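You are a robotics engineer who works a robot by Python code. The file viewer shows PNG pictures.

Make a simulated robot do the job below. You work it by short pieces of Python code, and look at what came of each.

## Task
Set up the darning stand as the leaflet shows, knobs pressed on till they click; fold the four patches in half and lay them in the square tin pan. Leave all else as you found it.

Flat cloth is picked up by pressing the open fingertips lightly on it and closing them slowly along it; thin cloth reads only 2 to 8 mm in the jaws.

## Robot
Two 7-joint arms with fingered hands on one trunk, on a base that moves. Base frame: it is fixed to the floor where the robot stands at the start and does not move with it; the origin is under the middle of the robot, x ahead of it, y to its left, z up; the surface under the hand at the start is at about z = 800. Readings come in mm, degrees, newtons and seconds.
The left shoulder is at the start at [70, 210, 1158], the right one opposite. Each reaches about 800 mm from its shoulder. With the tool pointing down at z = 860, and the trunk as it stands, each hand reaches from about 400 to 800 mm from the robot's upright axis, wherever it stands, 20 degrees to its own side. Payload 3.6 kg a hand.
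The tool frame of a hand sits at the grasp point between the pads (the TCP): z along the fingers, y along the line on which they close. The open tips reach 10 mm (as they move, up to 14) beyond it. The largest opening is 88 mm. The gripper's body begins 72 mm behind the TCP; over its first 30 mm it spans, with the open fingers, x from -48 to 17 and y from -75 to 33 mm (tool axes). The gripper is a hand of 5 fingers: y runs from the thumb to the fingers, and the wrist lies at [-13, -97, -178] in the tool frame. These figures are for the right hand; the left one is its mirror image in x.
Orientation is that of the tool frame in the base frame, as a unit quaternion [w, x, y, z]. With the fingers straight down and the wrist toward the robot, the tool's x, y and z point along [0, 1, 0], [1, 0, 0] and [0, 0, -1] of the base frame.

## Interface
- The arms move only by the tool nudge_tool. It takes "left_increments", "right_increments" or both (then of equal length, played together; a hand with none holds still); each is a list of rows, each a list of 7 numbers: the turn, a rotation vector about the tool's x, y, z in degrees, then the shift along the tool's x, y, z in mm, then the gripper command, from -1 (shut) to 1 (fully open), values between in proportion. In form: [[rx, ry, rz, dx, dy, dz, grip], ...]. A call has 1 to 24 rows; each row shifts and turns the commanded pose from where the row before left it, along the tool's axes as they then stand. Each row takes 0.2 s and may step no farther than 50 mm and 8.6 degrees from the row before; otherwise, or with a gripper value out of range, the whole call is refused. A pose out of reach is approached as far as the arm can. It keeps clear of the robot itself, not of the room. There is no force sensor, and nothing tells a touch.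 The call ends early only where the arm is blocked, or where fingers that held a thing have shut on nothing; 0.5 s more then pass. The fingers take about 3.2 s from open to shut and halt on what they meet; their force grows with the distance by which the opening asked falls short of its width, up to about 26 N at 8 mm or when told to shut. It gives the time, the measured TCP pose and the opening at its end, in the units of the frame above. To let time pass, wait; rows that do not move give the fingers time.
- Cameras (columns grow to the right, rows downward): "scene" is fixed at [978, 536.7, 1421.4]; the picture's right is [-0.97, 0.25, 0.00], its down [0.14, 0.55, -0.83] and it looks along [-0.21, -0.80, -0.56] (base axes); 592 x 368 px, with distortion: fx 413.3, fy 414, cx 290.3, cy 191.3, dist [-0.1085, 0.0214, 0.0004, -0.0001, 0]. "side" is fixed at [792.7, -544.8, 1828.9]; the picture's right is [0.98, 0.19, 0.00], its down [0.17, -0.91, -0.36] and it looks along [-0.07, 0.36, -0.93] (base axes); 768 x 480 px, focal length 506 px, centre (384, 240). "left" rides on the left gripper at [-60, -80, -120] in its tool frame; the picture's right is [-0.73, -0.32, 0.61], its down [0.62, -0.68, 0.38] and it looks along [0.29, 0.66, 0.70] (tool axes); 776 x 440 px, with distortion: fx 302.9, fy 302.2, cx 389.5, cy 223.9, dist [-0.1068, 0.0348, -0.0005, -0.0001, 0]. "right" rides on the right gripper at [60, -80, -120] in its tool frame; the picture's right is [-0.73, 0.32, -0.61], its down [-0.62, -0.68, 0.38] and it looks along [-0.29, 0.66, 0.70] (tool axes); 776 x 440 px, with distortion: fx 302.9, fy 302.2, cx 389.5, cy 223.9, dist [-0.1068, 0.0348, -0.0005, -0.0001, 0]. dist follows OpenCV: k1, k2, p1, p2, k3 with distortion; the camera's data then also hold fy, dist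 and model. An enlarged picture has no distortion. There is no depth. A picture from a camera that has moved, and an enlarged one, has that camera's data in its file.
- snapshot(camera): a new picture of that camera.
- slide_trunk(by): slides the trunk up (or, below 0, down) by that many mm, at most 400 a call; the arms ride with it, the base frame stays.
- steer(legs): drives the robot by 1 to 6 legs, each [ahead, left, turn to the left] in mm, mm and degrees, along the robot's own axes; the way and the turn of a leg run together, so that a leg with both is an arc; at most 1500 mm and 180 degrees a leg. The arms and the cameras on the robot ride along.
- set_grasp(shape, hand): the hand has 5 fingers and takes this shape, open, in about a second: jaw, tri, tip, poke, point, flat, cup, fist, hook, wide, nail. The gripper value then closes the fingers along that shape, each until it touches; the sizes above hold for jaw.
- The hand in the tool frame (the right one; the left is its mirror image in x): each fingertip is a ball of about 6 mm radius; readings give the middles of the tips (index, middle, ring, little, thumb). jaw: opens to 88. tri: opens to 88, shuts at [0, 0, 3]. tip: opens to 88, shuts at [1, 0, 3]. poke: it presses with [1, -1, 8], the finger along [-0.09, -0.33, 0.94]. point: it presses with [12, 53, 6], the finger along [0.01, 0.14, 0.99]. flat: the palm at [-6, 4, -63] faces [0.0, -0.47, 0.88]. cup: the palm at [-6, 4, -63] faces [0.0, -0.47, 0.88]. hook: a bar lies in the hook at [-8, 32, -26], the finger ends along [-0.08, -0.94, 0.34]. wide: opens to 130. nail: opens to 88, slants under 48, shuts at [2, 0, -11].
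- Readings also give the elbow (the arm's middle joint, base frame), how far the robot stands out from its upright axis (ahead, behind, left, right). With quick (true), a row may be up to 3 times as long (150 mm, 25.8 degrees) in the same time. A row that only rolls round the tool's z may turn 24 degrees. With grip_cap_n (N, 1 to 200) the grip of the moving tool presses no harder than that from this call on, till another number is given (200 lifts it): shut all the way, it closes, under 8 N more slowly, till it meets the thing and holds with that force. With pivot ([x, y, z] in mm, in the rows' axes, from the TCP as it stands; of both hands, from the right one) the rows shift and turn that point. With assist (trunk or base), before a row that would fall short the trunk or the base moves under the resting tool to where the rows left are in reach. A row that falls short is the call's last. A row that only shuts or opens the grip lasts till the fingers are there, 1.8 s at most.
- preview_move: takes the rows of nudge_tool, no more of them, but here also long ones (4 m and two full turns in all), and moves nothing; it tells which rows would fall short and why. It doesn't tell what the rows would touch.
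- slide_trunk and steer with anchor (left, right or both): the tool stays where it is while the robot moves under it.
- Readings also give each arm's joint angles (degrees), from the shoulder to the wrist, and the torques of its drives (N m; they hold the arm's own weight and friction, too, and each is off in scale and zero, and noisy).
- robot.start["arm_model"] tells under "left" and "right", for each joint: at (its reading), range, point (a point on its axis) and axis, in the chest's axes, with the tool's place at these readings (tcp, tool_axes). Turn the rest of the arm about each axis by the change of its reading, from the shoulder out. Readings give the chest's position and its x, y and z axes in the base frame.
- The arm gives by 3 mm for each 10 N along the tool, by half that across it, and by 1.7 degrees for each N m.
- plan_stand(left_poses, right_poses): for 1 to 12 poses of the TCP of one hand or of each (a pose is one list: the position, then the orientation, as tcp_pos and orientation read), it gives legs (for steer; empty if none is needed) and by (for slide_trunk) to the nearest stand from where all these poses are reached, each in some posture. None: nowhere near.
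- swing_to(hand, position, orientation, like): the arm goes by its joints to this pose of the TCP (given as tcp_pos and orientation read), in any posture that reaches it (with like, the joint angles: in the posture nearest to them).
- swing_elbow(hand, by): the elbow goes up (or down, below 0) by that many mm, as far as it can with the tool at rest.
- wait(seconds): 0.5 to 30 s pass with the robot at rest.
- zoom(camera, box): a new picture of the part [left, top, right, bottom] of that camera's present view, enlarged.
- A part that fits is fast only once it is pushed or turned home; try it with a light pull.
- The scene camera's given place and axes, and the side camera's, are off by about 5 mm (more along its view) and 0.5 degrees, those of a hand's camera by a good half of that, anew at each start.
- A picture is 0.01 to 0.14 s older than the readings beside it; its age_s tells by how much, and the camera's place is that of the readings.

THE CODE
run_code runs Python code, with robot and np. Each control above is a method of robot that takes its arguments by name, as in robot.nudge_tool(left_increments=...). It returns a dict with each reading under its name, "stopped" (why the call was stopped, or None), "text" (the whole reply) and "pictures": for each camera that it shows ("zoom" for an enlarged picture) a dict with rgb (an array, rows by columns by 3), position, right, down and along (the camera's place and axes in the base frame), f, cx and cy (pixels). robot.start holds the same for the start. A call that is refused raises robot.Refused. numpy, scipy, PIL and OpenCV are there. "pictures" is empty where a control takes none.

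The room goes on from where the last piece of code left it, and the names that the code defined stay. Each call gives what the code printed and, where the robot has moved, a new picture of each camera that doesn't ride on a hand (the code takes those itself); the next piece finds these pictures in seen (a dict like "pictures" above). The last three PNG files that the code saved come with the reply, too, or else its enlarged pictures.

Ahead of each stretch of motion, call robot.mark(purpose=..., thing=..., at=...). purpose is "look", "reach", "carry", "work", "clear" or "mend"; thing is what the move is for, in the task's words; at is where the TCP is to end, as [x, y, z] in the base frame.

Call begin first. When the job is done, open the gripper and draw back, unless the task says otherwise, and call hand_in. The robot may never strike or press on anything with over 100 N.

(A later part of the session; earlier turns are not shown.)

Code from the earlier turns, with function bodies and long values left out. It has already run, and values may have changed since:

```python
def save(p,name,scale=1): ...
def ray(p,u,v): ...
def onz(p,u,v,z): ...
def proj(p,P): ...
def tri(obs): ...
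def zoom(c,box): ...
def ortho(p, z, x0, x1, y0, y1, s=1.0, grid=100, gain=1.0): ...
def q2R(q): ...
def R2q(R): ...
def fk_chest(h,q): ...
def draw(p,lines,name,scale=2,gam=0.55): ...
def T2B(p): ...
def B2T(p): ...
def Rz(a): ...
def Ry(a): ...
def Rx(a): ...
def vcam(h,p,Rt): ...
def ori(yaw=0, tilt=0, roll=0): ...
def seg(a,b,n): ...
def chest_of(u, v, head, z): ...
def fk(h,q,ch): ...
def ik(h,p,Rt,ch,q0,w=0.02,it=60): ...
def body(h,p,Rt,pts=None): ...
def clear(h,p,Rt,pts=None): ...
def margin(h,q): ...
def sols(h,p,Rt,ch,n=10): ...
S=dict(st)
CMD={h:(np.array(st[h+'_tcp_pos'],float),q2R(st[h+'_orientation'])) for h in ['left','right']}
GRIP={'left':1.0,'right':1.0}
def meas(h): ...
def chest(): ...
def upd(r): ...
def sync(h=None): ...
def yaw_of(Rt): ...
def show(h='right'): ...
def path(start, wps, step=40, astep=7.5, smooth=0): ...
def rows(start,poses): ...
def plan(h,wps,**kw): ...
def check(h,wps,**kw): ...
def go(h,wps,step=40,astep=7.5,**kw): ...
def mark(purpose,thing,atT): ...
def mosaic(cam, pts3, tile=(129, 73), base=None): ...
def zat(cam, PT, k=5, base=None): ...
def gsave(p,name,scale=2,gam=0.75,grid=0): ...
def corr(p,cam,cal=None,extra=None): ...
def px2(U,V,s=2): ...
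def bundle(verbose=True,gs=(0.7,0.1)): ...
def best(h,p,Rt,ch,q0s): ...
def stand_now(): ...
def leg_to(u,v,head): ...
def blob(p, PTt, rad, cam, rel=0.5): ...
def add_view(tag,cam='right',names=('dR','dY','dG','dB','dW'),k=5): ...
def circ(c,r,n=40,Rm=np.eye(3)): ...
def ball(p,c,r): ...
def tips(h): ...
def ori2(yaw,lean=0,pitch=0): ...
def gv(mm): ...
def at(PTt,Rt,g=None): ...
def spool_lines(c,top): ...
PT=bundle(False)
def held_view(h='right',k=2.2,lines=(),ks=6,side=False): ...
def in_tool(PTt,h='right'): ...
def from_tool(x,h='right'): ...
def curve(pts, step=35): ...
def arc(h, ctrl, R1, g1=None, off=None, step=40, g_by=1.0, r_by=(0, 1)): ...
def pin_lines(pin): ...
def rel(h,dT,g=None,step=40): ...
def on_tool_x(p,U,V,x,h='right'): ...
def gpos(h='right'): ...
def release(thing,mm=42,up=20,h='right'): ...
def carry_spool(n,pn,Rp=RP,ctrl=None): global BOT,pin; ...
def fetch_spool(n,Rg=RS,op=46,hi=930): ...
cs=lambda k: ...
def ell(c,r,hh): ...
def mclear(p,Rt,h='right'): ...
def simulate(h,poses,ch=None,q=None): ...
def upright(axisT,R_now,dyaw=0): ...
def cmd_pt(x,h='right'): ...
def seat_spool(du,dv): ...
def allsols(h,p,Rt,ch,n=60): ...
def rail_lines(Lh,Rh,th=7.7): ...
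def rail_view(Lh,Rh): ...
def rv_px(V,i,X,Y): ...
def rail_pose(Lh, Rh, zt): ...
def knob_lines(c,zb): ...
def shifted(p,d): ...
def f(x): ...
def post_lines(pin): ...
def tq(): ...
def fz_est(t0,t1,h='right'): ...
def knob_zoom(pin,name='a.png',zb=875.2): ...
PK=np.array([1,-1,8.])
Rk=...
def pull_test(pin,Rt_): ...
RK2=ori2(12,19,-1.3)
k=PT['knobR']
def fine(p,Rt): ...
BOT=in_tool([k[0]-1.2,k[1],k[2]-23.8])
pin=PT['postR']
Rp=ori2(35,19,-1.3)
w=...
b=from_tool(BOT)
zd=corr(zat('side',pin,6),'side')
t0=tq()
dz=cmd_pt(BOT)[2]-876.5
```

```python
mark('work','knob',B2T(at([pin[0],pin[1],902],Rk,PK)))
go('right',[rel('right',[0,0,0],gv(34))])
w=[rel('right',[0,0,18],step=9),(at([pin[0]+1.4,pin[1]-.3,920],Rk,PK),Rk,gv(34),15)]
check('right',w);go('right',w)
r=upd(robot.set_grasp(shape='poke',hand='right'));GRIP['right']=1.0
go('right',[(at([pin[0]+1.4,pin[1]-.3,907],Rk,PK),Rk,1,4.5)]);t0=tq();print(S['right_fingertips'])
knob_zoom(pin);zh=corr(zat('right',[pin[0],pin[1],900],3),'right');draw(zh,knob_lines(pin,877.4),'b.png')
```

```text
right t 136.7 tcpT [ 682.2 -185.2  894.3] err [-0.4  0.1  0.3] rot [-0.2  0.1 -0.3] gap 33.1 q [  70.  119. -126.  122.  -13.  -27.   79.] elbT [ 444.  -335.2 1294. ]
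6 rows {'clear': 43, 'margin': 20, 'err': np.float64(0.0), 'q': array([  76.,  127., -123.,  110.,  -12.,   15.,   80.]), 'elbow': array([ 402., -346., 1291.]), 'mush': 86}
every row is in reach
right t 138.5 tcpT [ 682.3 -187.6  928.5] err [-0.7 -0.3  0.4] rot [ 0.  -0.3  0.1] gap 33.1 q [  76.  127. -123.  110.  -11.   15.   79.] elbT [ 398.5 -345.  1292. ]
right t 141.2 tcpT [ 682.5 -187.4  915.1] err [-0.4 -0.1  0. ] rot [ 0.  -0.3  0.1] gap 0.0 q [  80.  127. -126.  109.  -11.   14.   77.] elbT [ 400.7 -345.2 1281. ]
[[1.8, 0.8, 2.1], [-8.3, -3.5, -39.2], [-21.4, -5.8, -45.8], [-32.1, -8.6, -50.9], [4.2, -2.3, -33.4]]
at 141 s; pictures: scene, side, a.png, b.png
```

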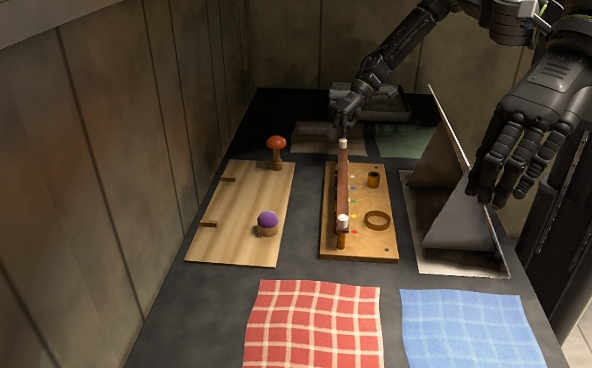

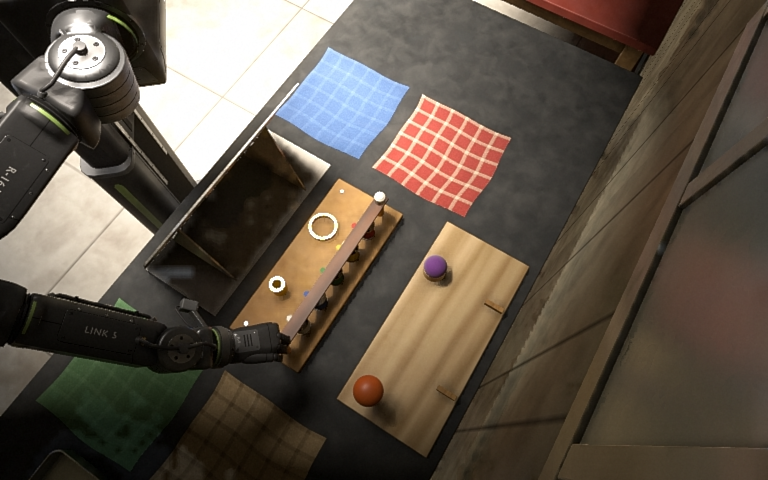

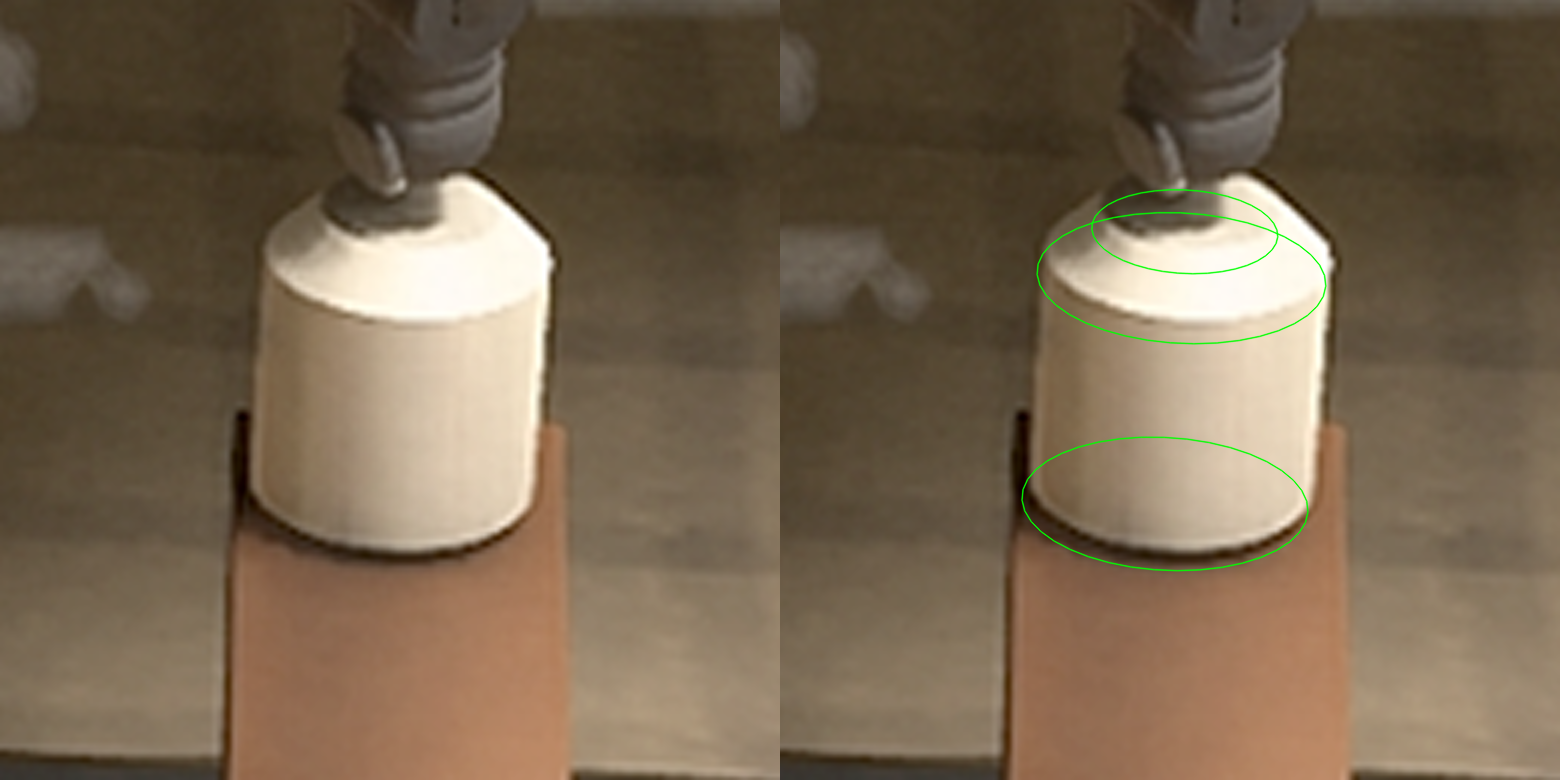

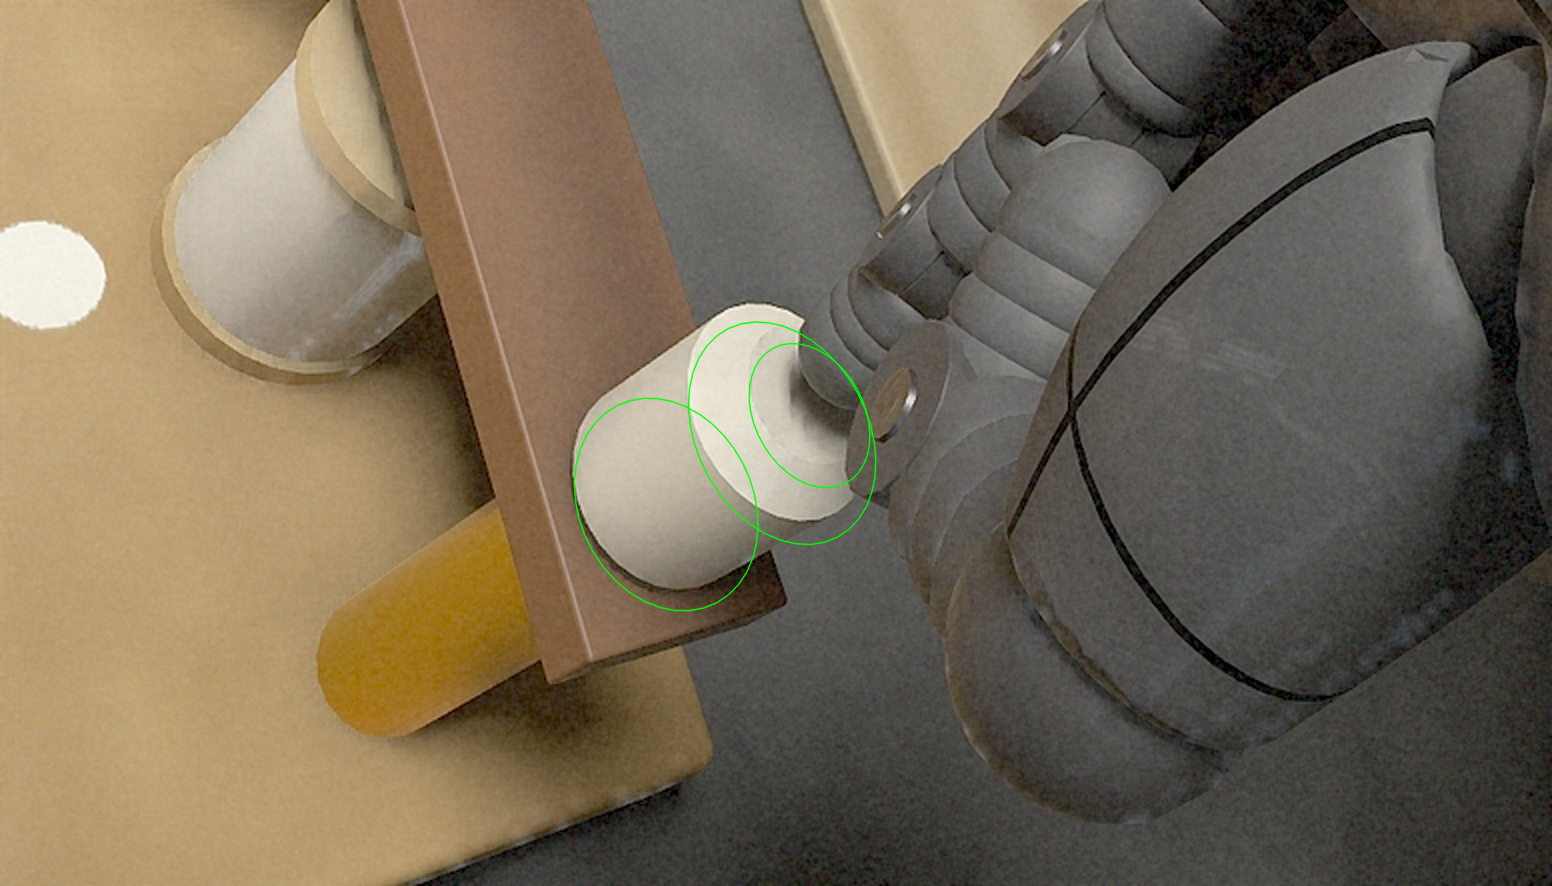

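```python
go('right',[(at([pin[0]+2,pin[1]-.5,889],Rk,PK),Rk,1,2)]);print(S['right_fingertips'],fz_est(t0,tq()))
knob_zoom(pin)
```

```text
right t 143.4 tcpT [ 682.5 -185.9  910.2] err [-1.1  1.7 13.1] rot [ 0.4 -0.8  0.1] gap 0.0 q [  82.  126. -128.  107.  -10.   15.   76.] elbT [ 402.  -345.8 1272. ]
[[1.9, 0.3, 2.8], [-8.3, -3.5, -39.2], [-21.4, -5.8, -45.8], [-32.1, -8.6, -50.9], [4.2, -2.3, -33.4]] [ 3.5 -0.4 33. ]
at 143 s; pictures: scene, side, a.png
```

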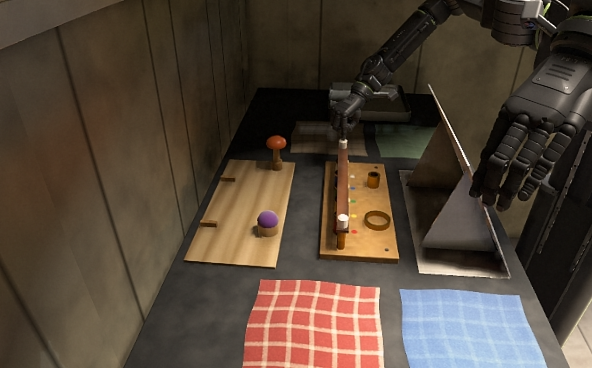

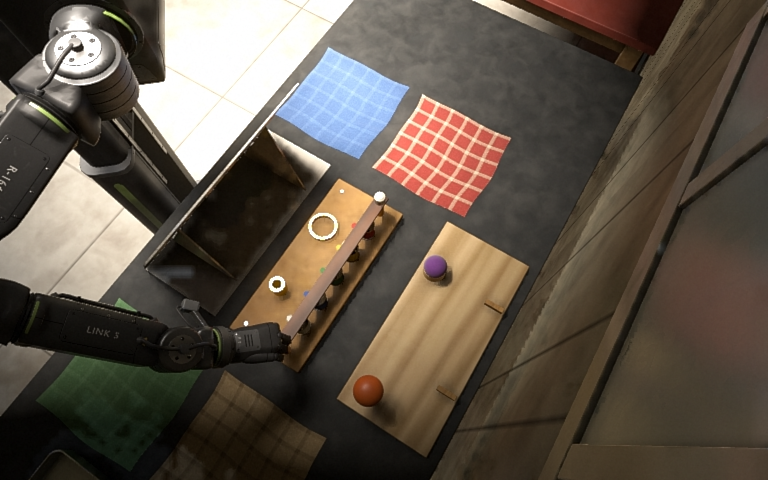

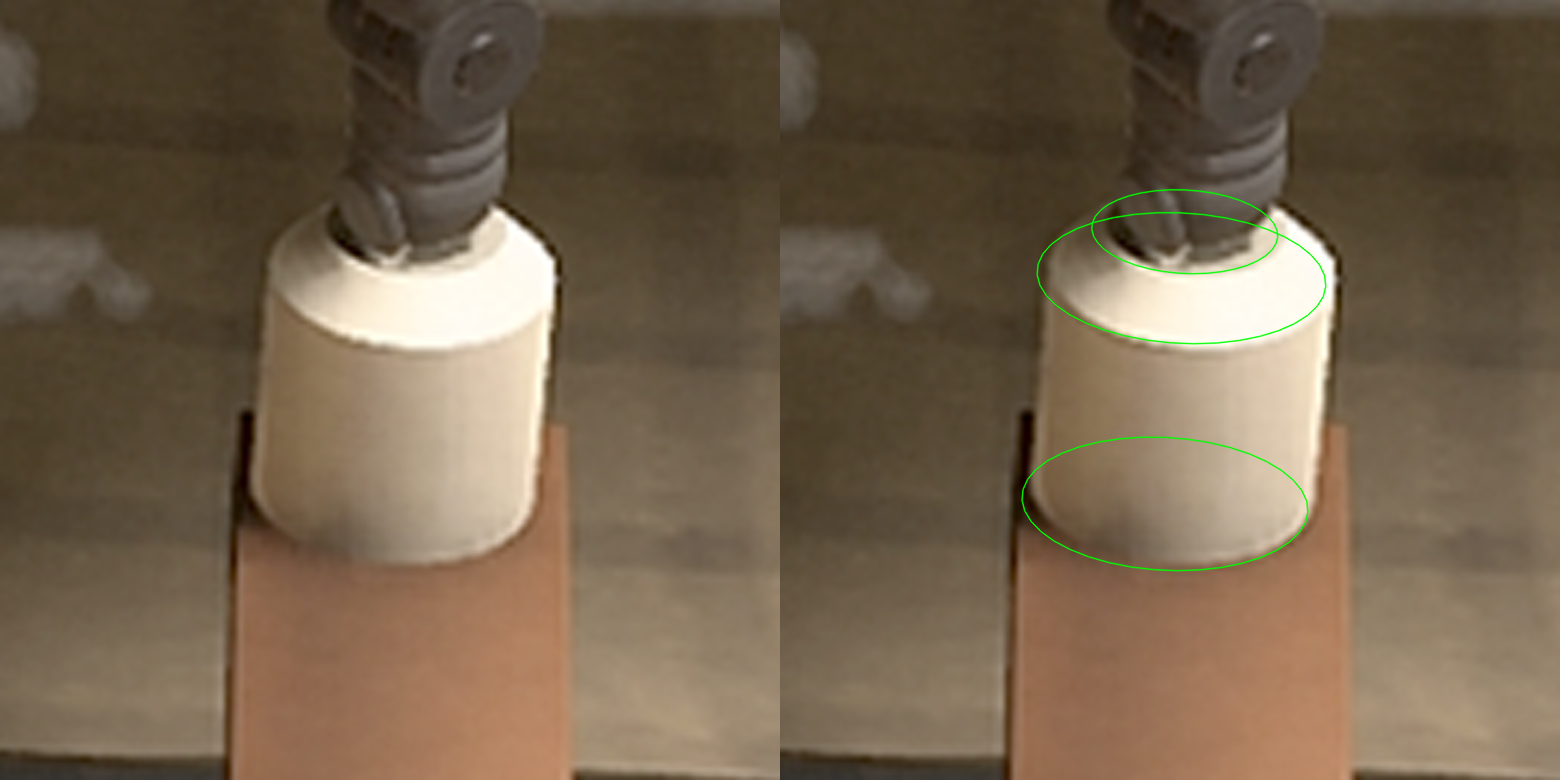

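```python
Rt_=ori2(48,0,-1.3)
go('right',[(at([pin[0]+.5,pin[1],906],Rk,PK),Rk,1,5),(at([pin[0],pin[1],922],Rt_),Rt_,1,12)])
knob_zoom(pin,'b.png')
pull_test(pin,Rt_)
```

```text
right t 145.2 tcpT [ 680.2 -186.2  924.1] err [-0.9 -0.1 -0.4] rot [ 0.  -0.  -0.1] gap 0.0 q [  59.  121. -112.  111.  -11.   12.   84.] elbT [ 444.1 -329.8 1327. ]
right t 149.4 tcpT [ 681.1 -186.2  894.2] err [-0.  -0.1 -0.3] rot [ 0.  -0.  -0.1] gap 17.3 q [  67.  118. -121.  107.  -10.   11.   81.] elbT [ 451.1 -331.4 1301. ]
[[7.2, 13.2, 3.3], [-7.3, 14.5, 2.9], [-20.5, -6.0, -50.5], [-31.2, -7.2, -55.2], [-0.6, -15.1, 2.0]]
right t 150.4 tcpT [ 681.  -186.4  897.3] err [-0.1 -0.3 -0.2] rot [ 0.1 -0.  -0.1] gap 17.3 q [  66.  118. -120.  107.  -10.   12.   81.] elbT [ 450.2 -331.8 1304. ]
rose 3.099999999999909 [-0.4  0.8  1. ] [[7.2, 13.2, 3.3], [-7.3, 14.5, 2.9], [-21.1, -5.3, -51.5], [-31.0, -6.1, -56.3], [-0.6, -15.1, 2.0]]
at 150 s; pictures: scene, side, b.png, a.png
```

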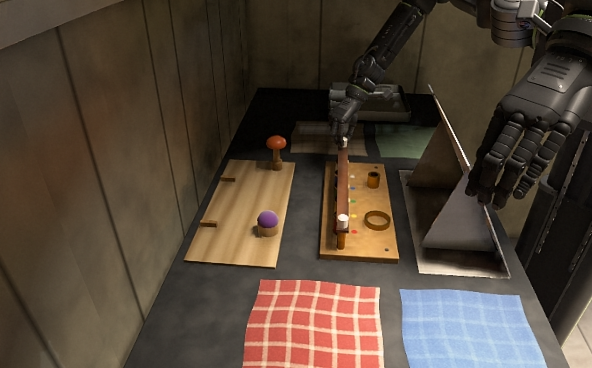

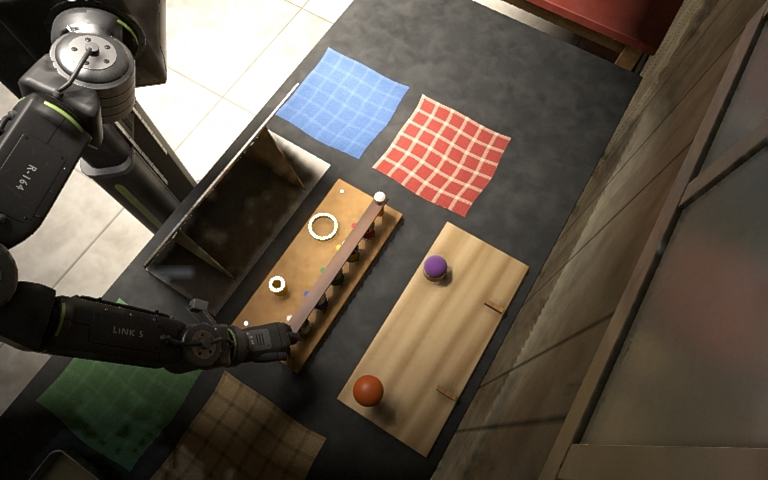

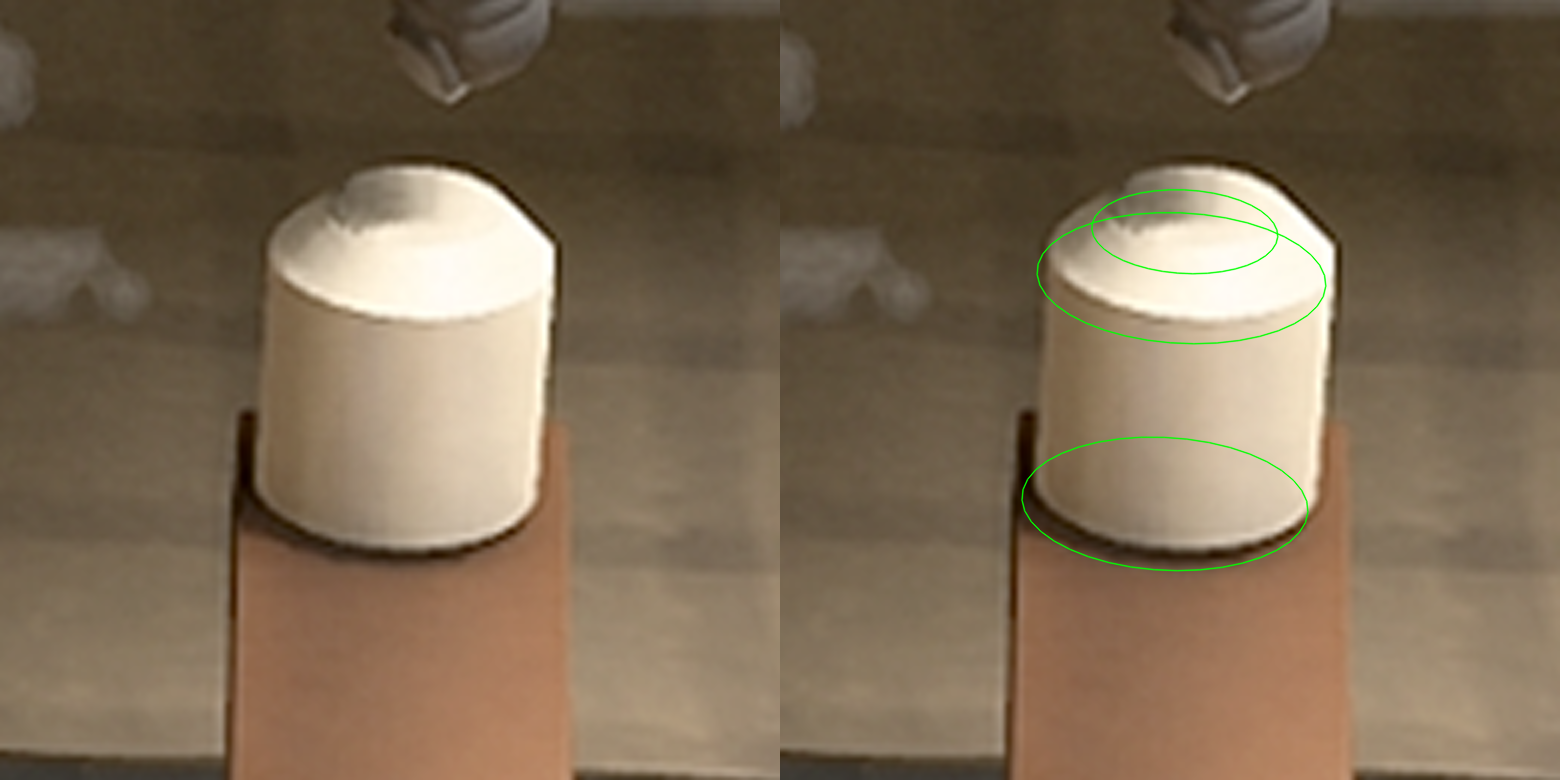

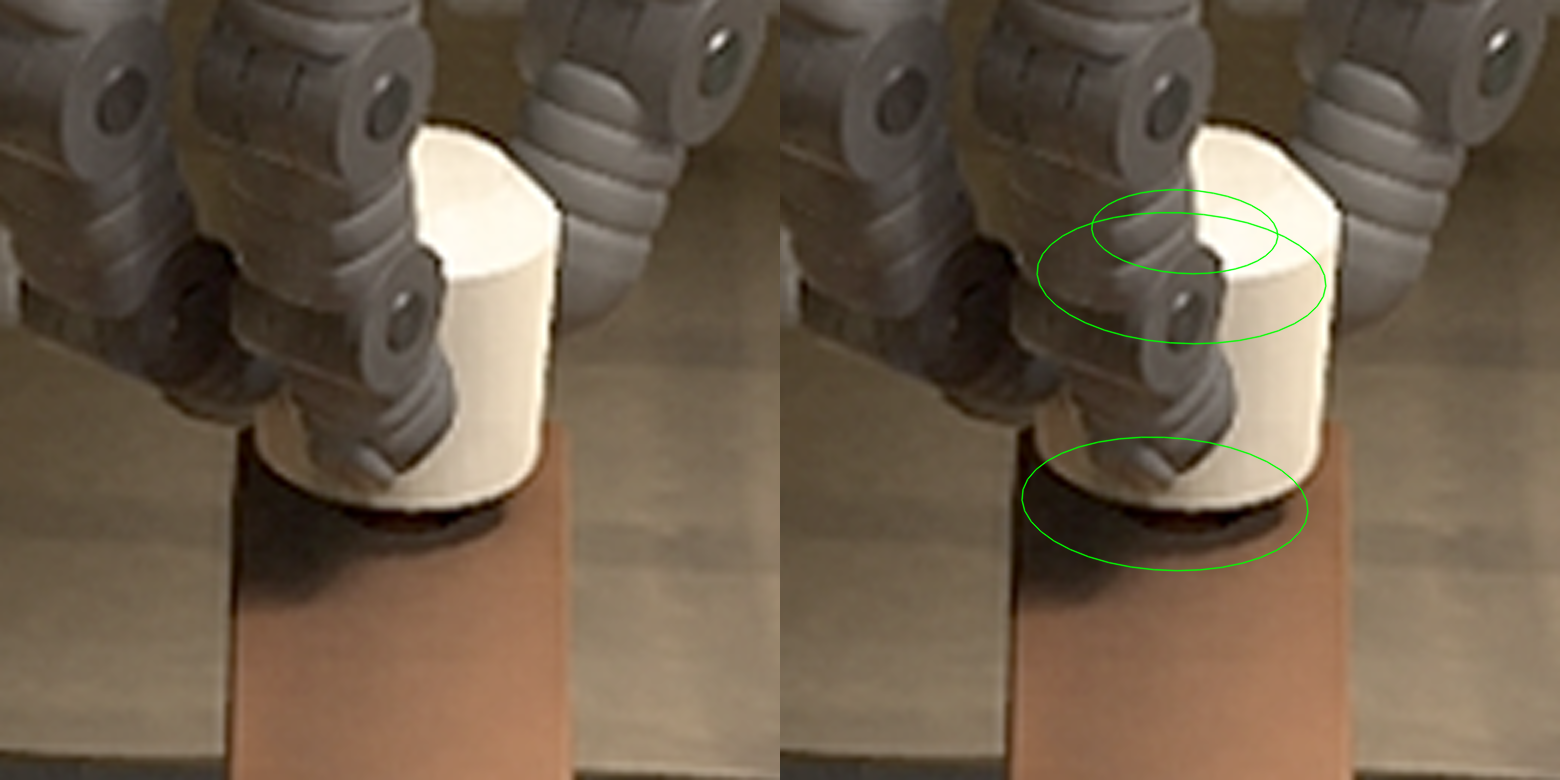

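```python
mark('mend','knob',B2T(CMD['right'][0])+[0,0,-3])
go('right',[rel('right',[0,0,12],step=4)],grip_cap_n=6)
BOT=in_tool([pin[0],pin[1],877+15.1])
zh,zs=held_view(k=3,lines=knob_lines(pin,892.1)+post_lines(pin))
```

```text
right t 151.5 tcpT [ 680.8 -185.9  908.8] err [-0.3  0.2 -0.7] rot [ 0.  -0.  -0.1] gap 16.2 q [  63.  119. -116.  109.  -10.   12.   82.] elbT [ 448.9 -331.2 1314. ]
at 152 s; pictures: scene, side, b.png, a.png
```

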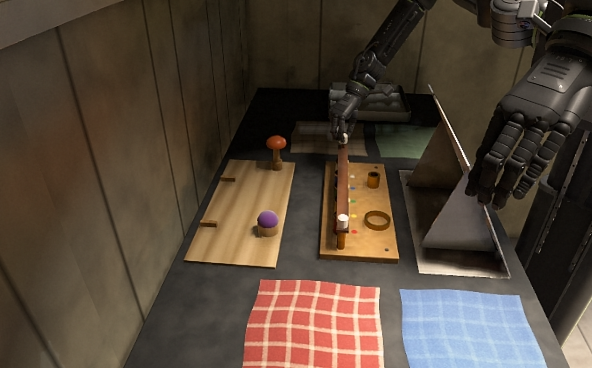

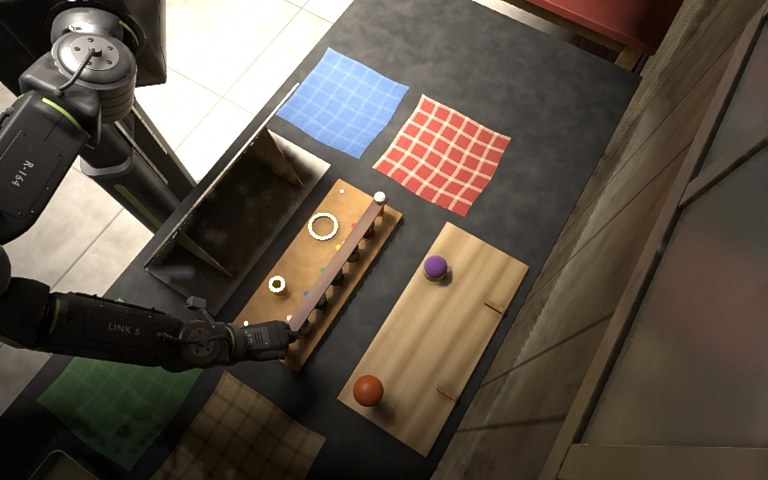

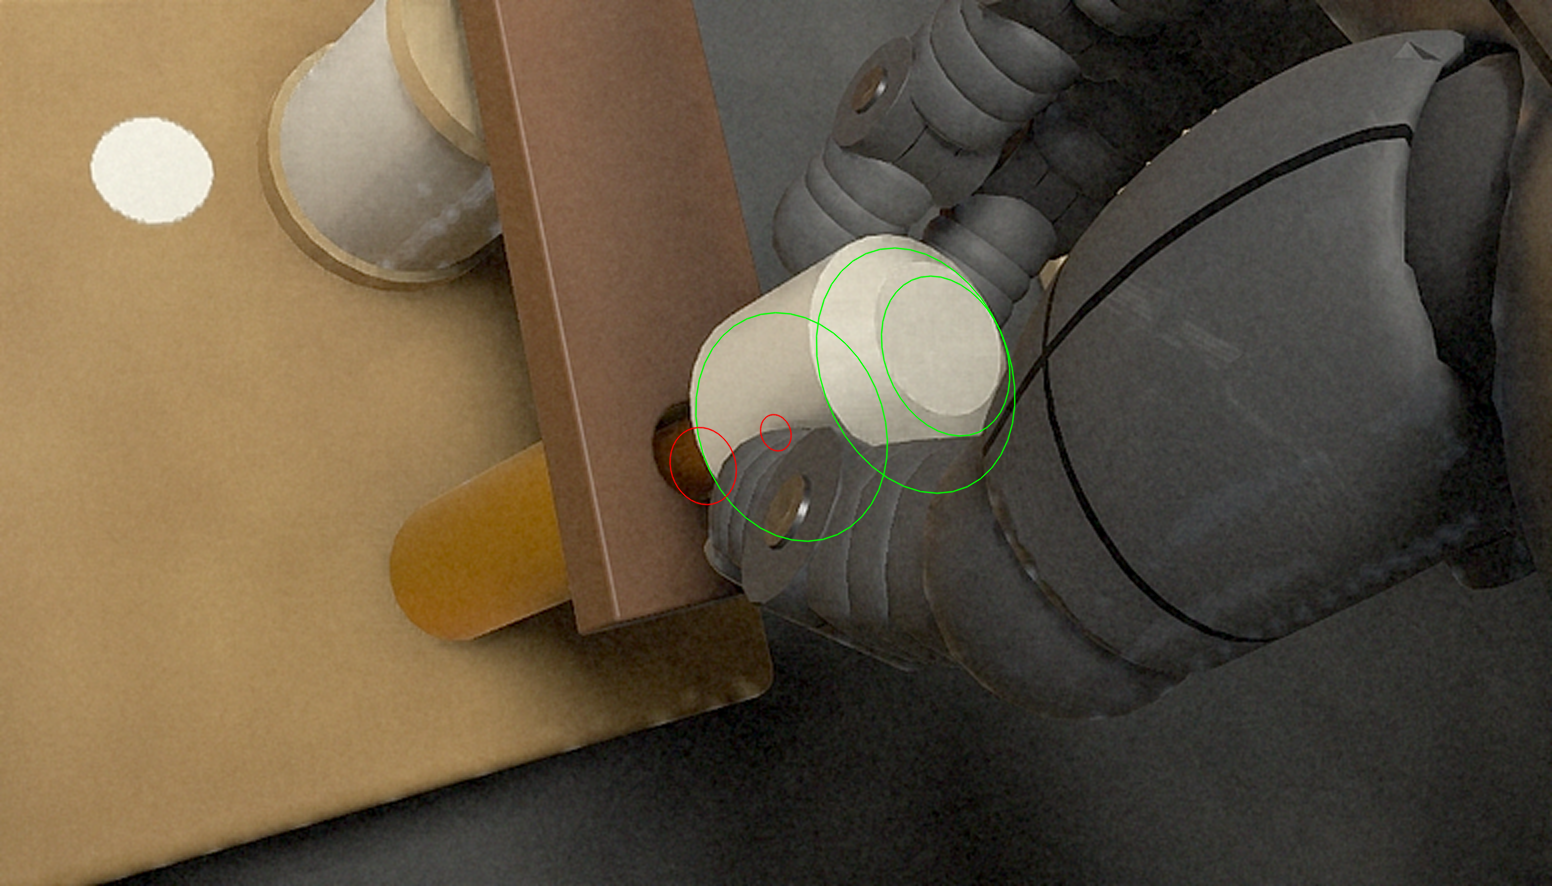

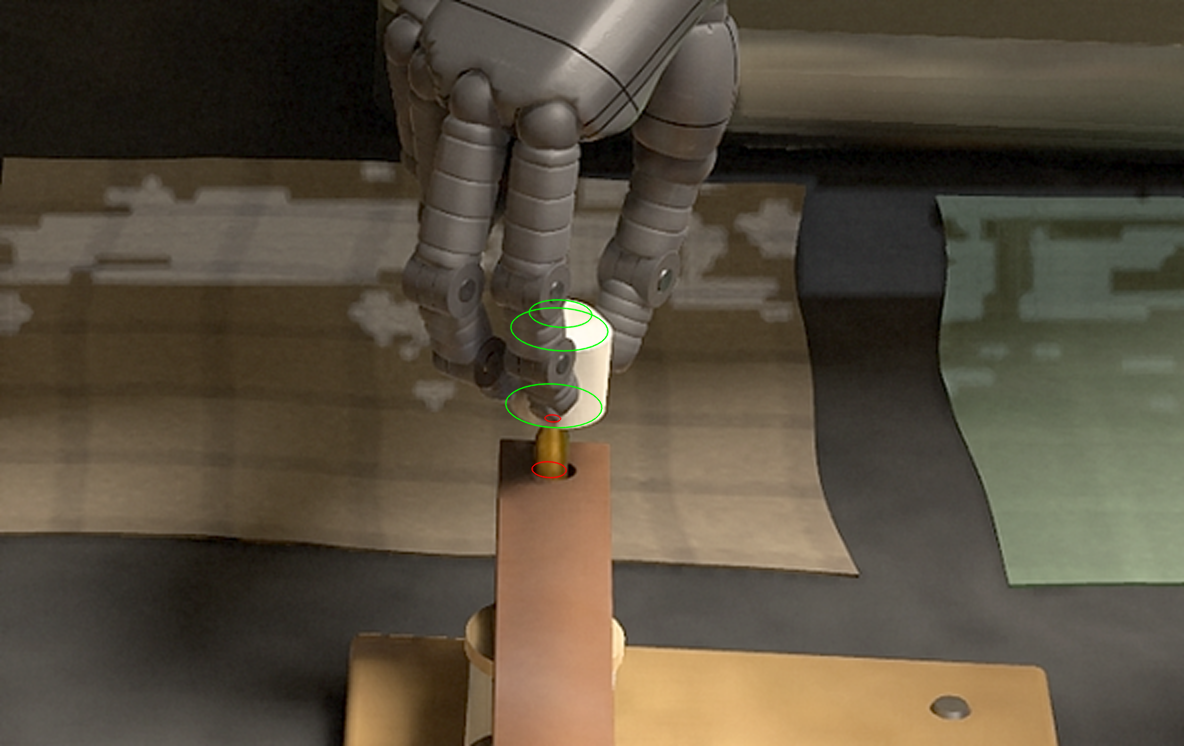

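```python
go('right',[rel('right',[0.6,0,-3],step=3),rel('right',[0.6,0,-15.2],step=3.1),rel('right',[0.6,0,-15.2],gv(34))])
mark('work','knob',B2T(at([pin[0],pin[1],902],Rk,PK)))
go('right',[rel('right',[0,0,18],step=9),(at([pin[0]+1.6,pin[1]-1.2,920],Rk,PK),Rk,gv(34),15)])
r=upd(robot.set_grasp(shape='poke',hand='right'));GRIP['right']=1.0
t0=tq()
go('right',[(at([pin[0]+1.6,pin[1]-1.2,905],Rk,PK),Rk,1,5),(at([pin[0]+3.2,pin[1]-3.6,888],Rk,PK),Rk,1,2.2)]);print(S['right_fingertips'],fz_est(t0,tq()))
knob_zoom(pin);zh=corr(zat('right',[pin[0],pin[1],900],3),'right');draw(zh,knob_lines(pin,875.4),'b.png')
```

```text
right t 154.3 tcpT [ 681.6 -186.2  894. ] err [-0.1 -0.1 -0.3] rot [ 0.  -0.  -0.1] gap 32.8 q [  67.  118. -121.  107.   -9.   11.   80.] elbT [ 452.  -331.1 1301. ]
right t 155.8 tcpT [ 682.9 -188.1  927.9] err [-0.3  0.2 -0.2] rot [ 0.1  0.  -0.1] gap 33.1 q [  75.  127. -122.  110.   -8.   15.   76.] elbT [ 401.6 -344.9 1295. ]
right t 160.3 tcpT [ 683.4 -187.   910.2] err [-1.3  3.7 14.1] rot [ 0.6 -0.4 -0. ] gap 0.0 q [  81.  125. -128.  106.   -7.   16.   73.] elbT [ 407.  -344.9 1274. ]
[[2.3, 0.3, 1.8], [-6.9, -2.6, -40.1], [-21.0, -6.5, -47.4], [-31.1, -6.9, -51.9], [4.3, -3.1, -33.8]] [-0.9  0.3 42.2]
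at 160 s; pictures: scene, side, a.png, b.png
```

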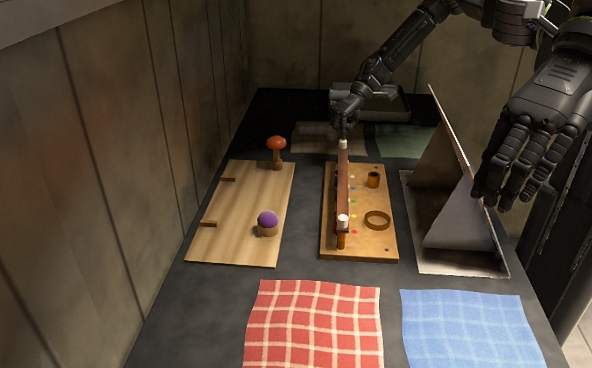

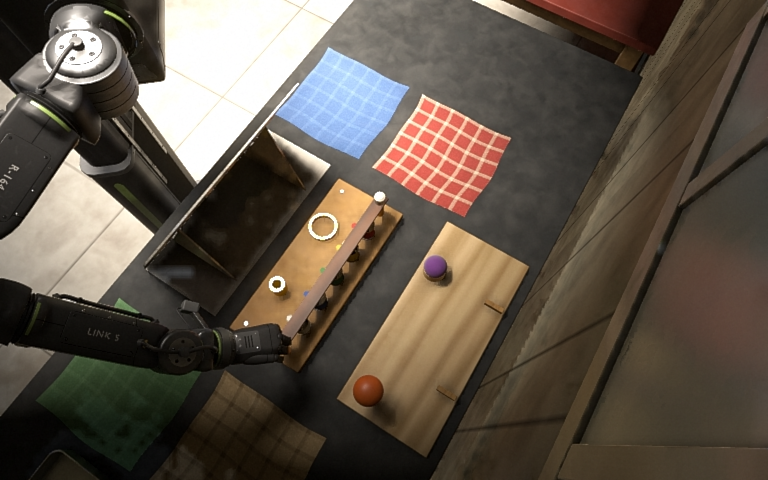

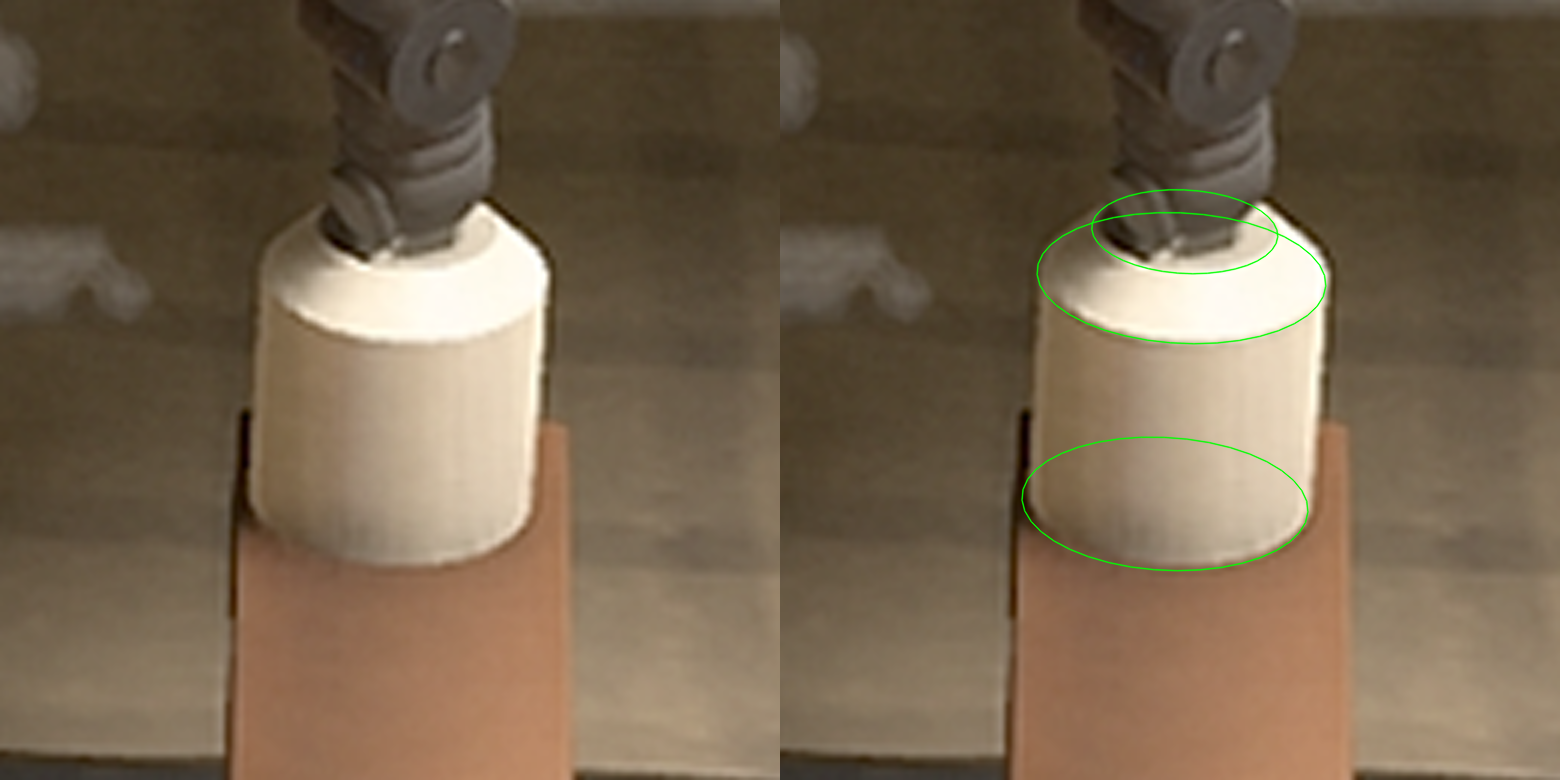

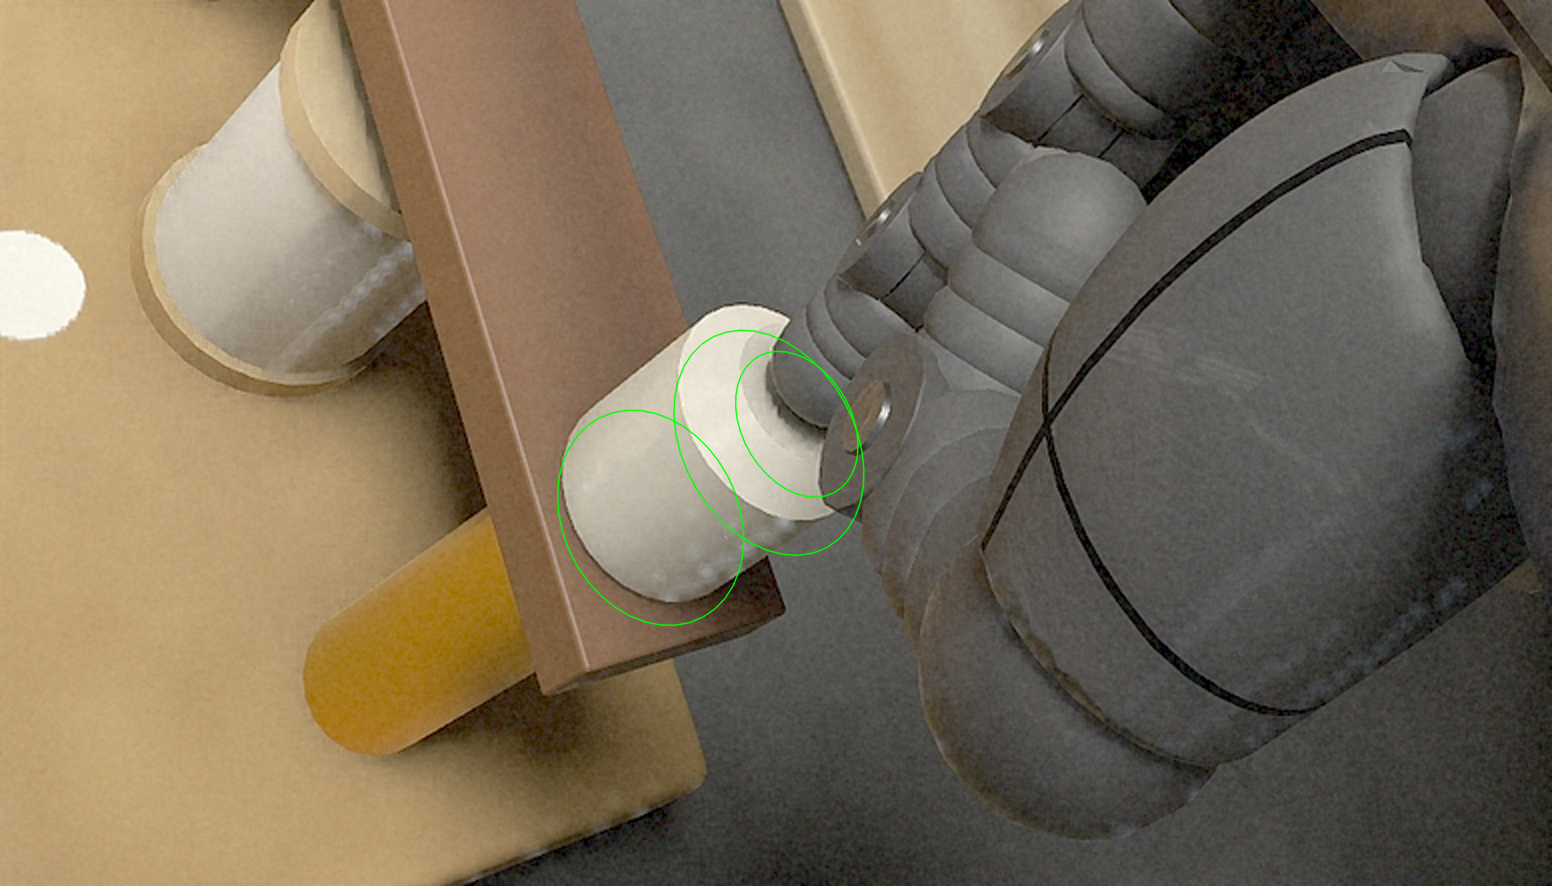

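```python
go('right',[(at([pin[0]+3.2,pin[1]-5.6,887],Rk,PK),Rk,1,1.2)]);print(fz_est(t0,tq()))
knob_zoom(pin,'b.png')
go('right',[(at([pin[0]+1.5,pin[1]-1.5,905],Rk,PK),Rk,1,5),(at([pin[0],pin[1],920],Rt_),Rt_,1,12)])
knob_zoom(pin)
```

```text
right t 161.1 tcpT [ 683.6 -187.4  909.4] err [-1.2  5.3 14.3] rot [ 0.7 -0.5  0.1] gap 0.0 q [  82.  125. -129.  106.   -7.   16.   73.] elbT [ 407.  -344.9 1273. ]
[-4.4  1.4 46.3]
right t 162.9 tcpT [ 681.5 -186.6  923.1] err [ 0.3 -0.5  0.6] rot [ 0.  -0.  -0.1] gap 0.0 q [  58.  120. -112.  110.   -8.   12.   82.] elbT [ 447.8 -328.4 1328. ]
at 163 s; pictures: scene, side, b.png, a.png
```

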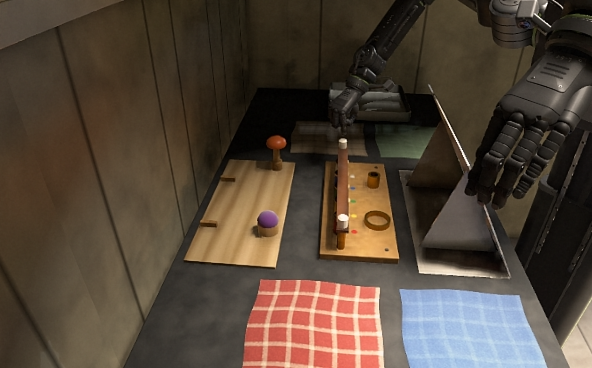

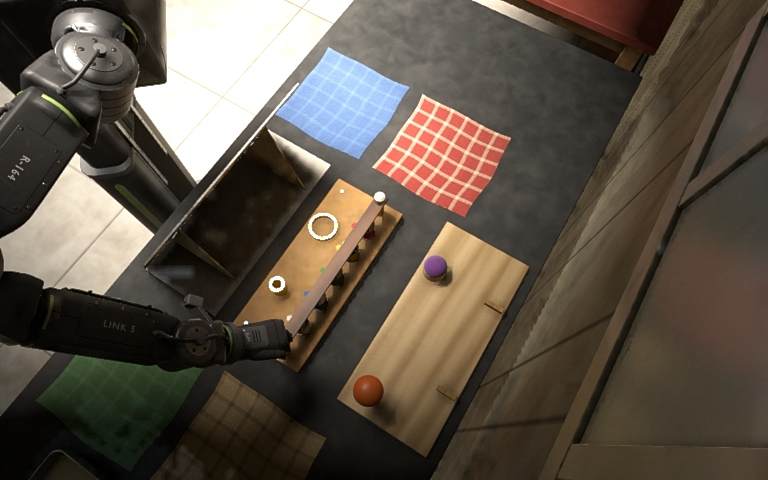

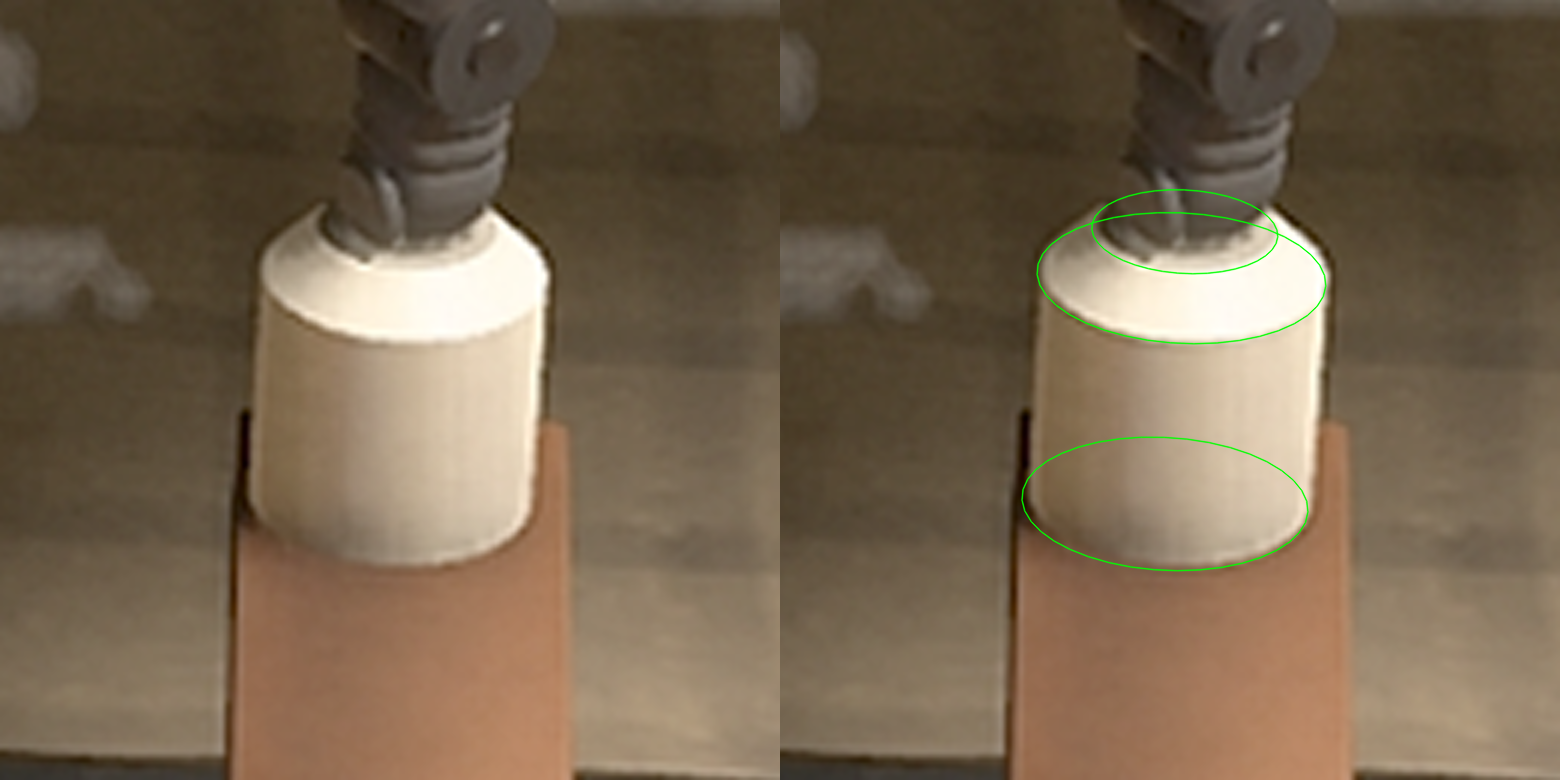

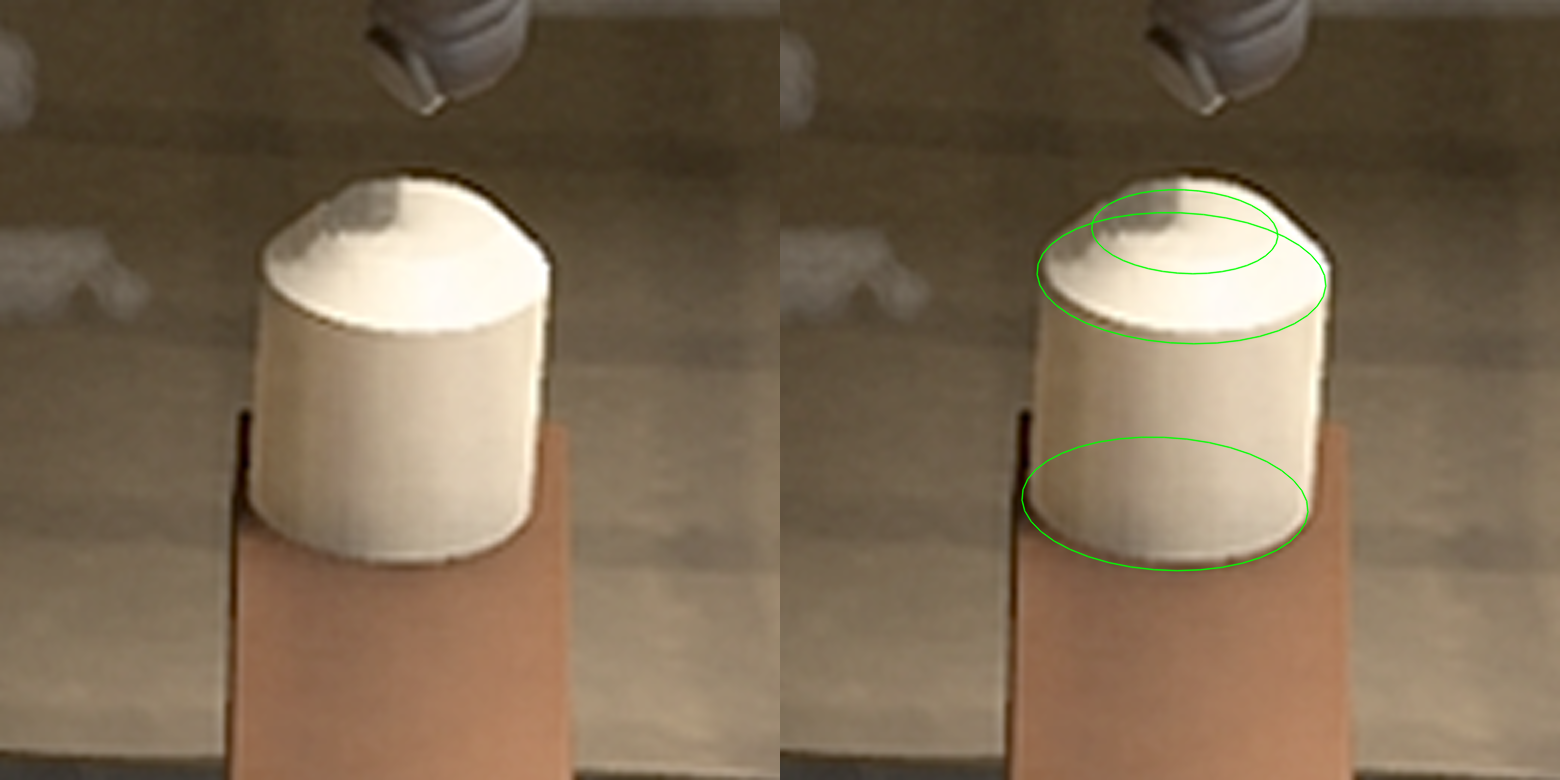

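```python
pull_test(pin,Rt_)
```

```text
right t 167.0 tcpT [ 681.7 -186.1  894.2] err [ 0.6 -0.  -0.3] rot [ 0.  -0.  -0.1] gap 16.9 q [  66.  118. -120.  107.   -7.   11.   78.] elbT [ 453.9 -330.4 1303. ]
[[6.6, 11.7, 3.4], [-7.7, 14.4, 2.7], [-21.1, -5.3, -50.6], [-29.2, -7.2, -54.6], [0.9, -15.6, 1.2]]
right t 167.8 tcpT [ 681.4 -186.3  896.3] err [ 0.2 -0.2 -1.2] rot [ 0.  -0.  -0.1] gap 16.6 q [  65.  118. -119.  108.   -7.   11.   78.] elbT [ 453.  -330.7 1306. ]
rose 2.099999999999909 [ 2.  0. -7.] [[6.6, 11.7, 3.4], [-7.6, 14.4, 4.1], [-21.4, -5.2, -51.6], [-30.7, -5.8, -57.1], [0.9, -15.6, 1.2]]
at 168 s; pictures: scene, side, a.png
```

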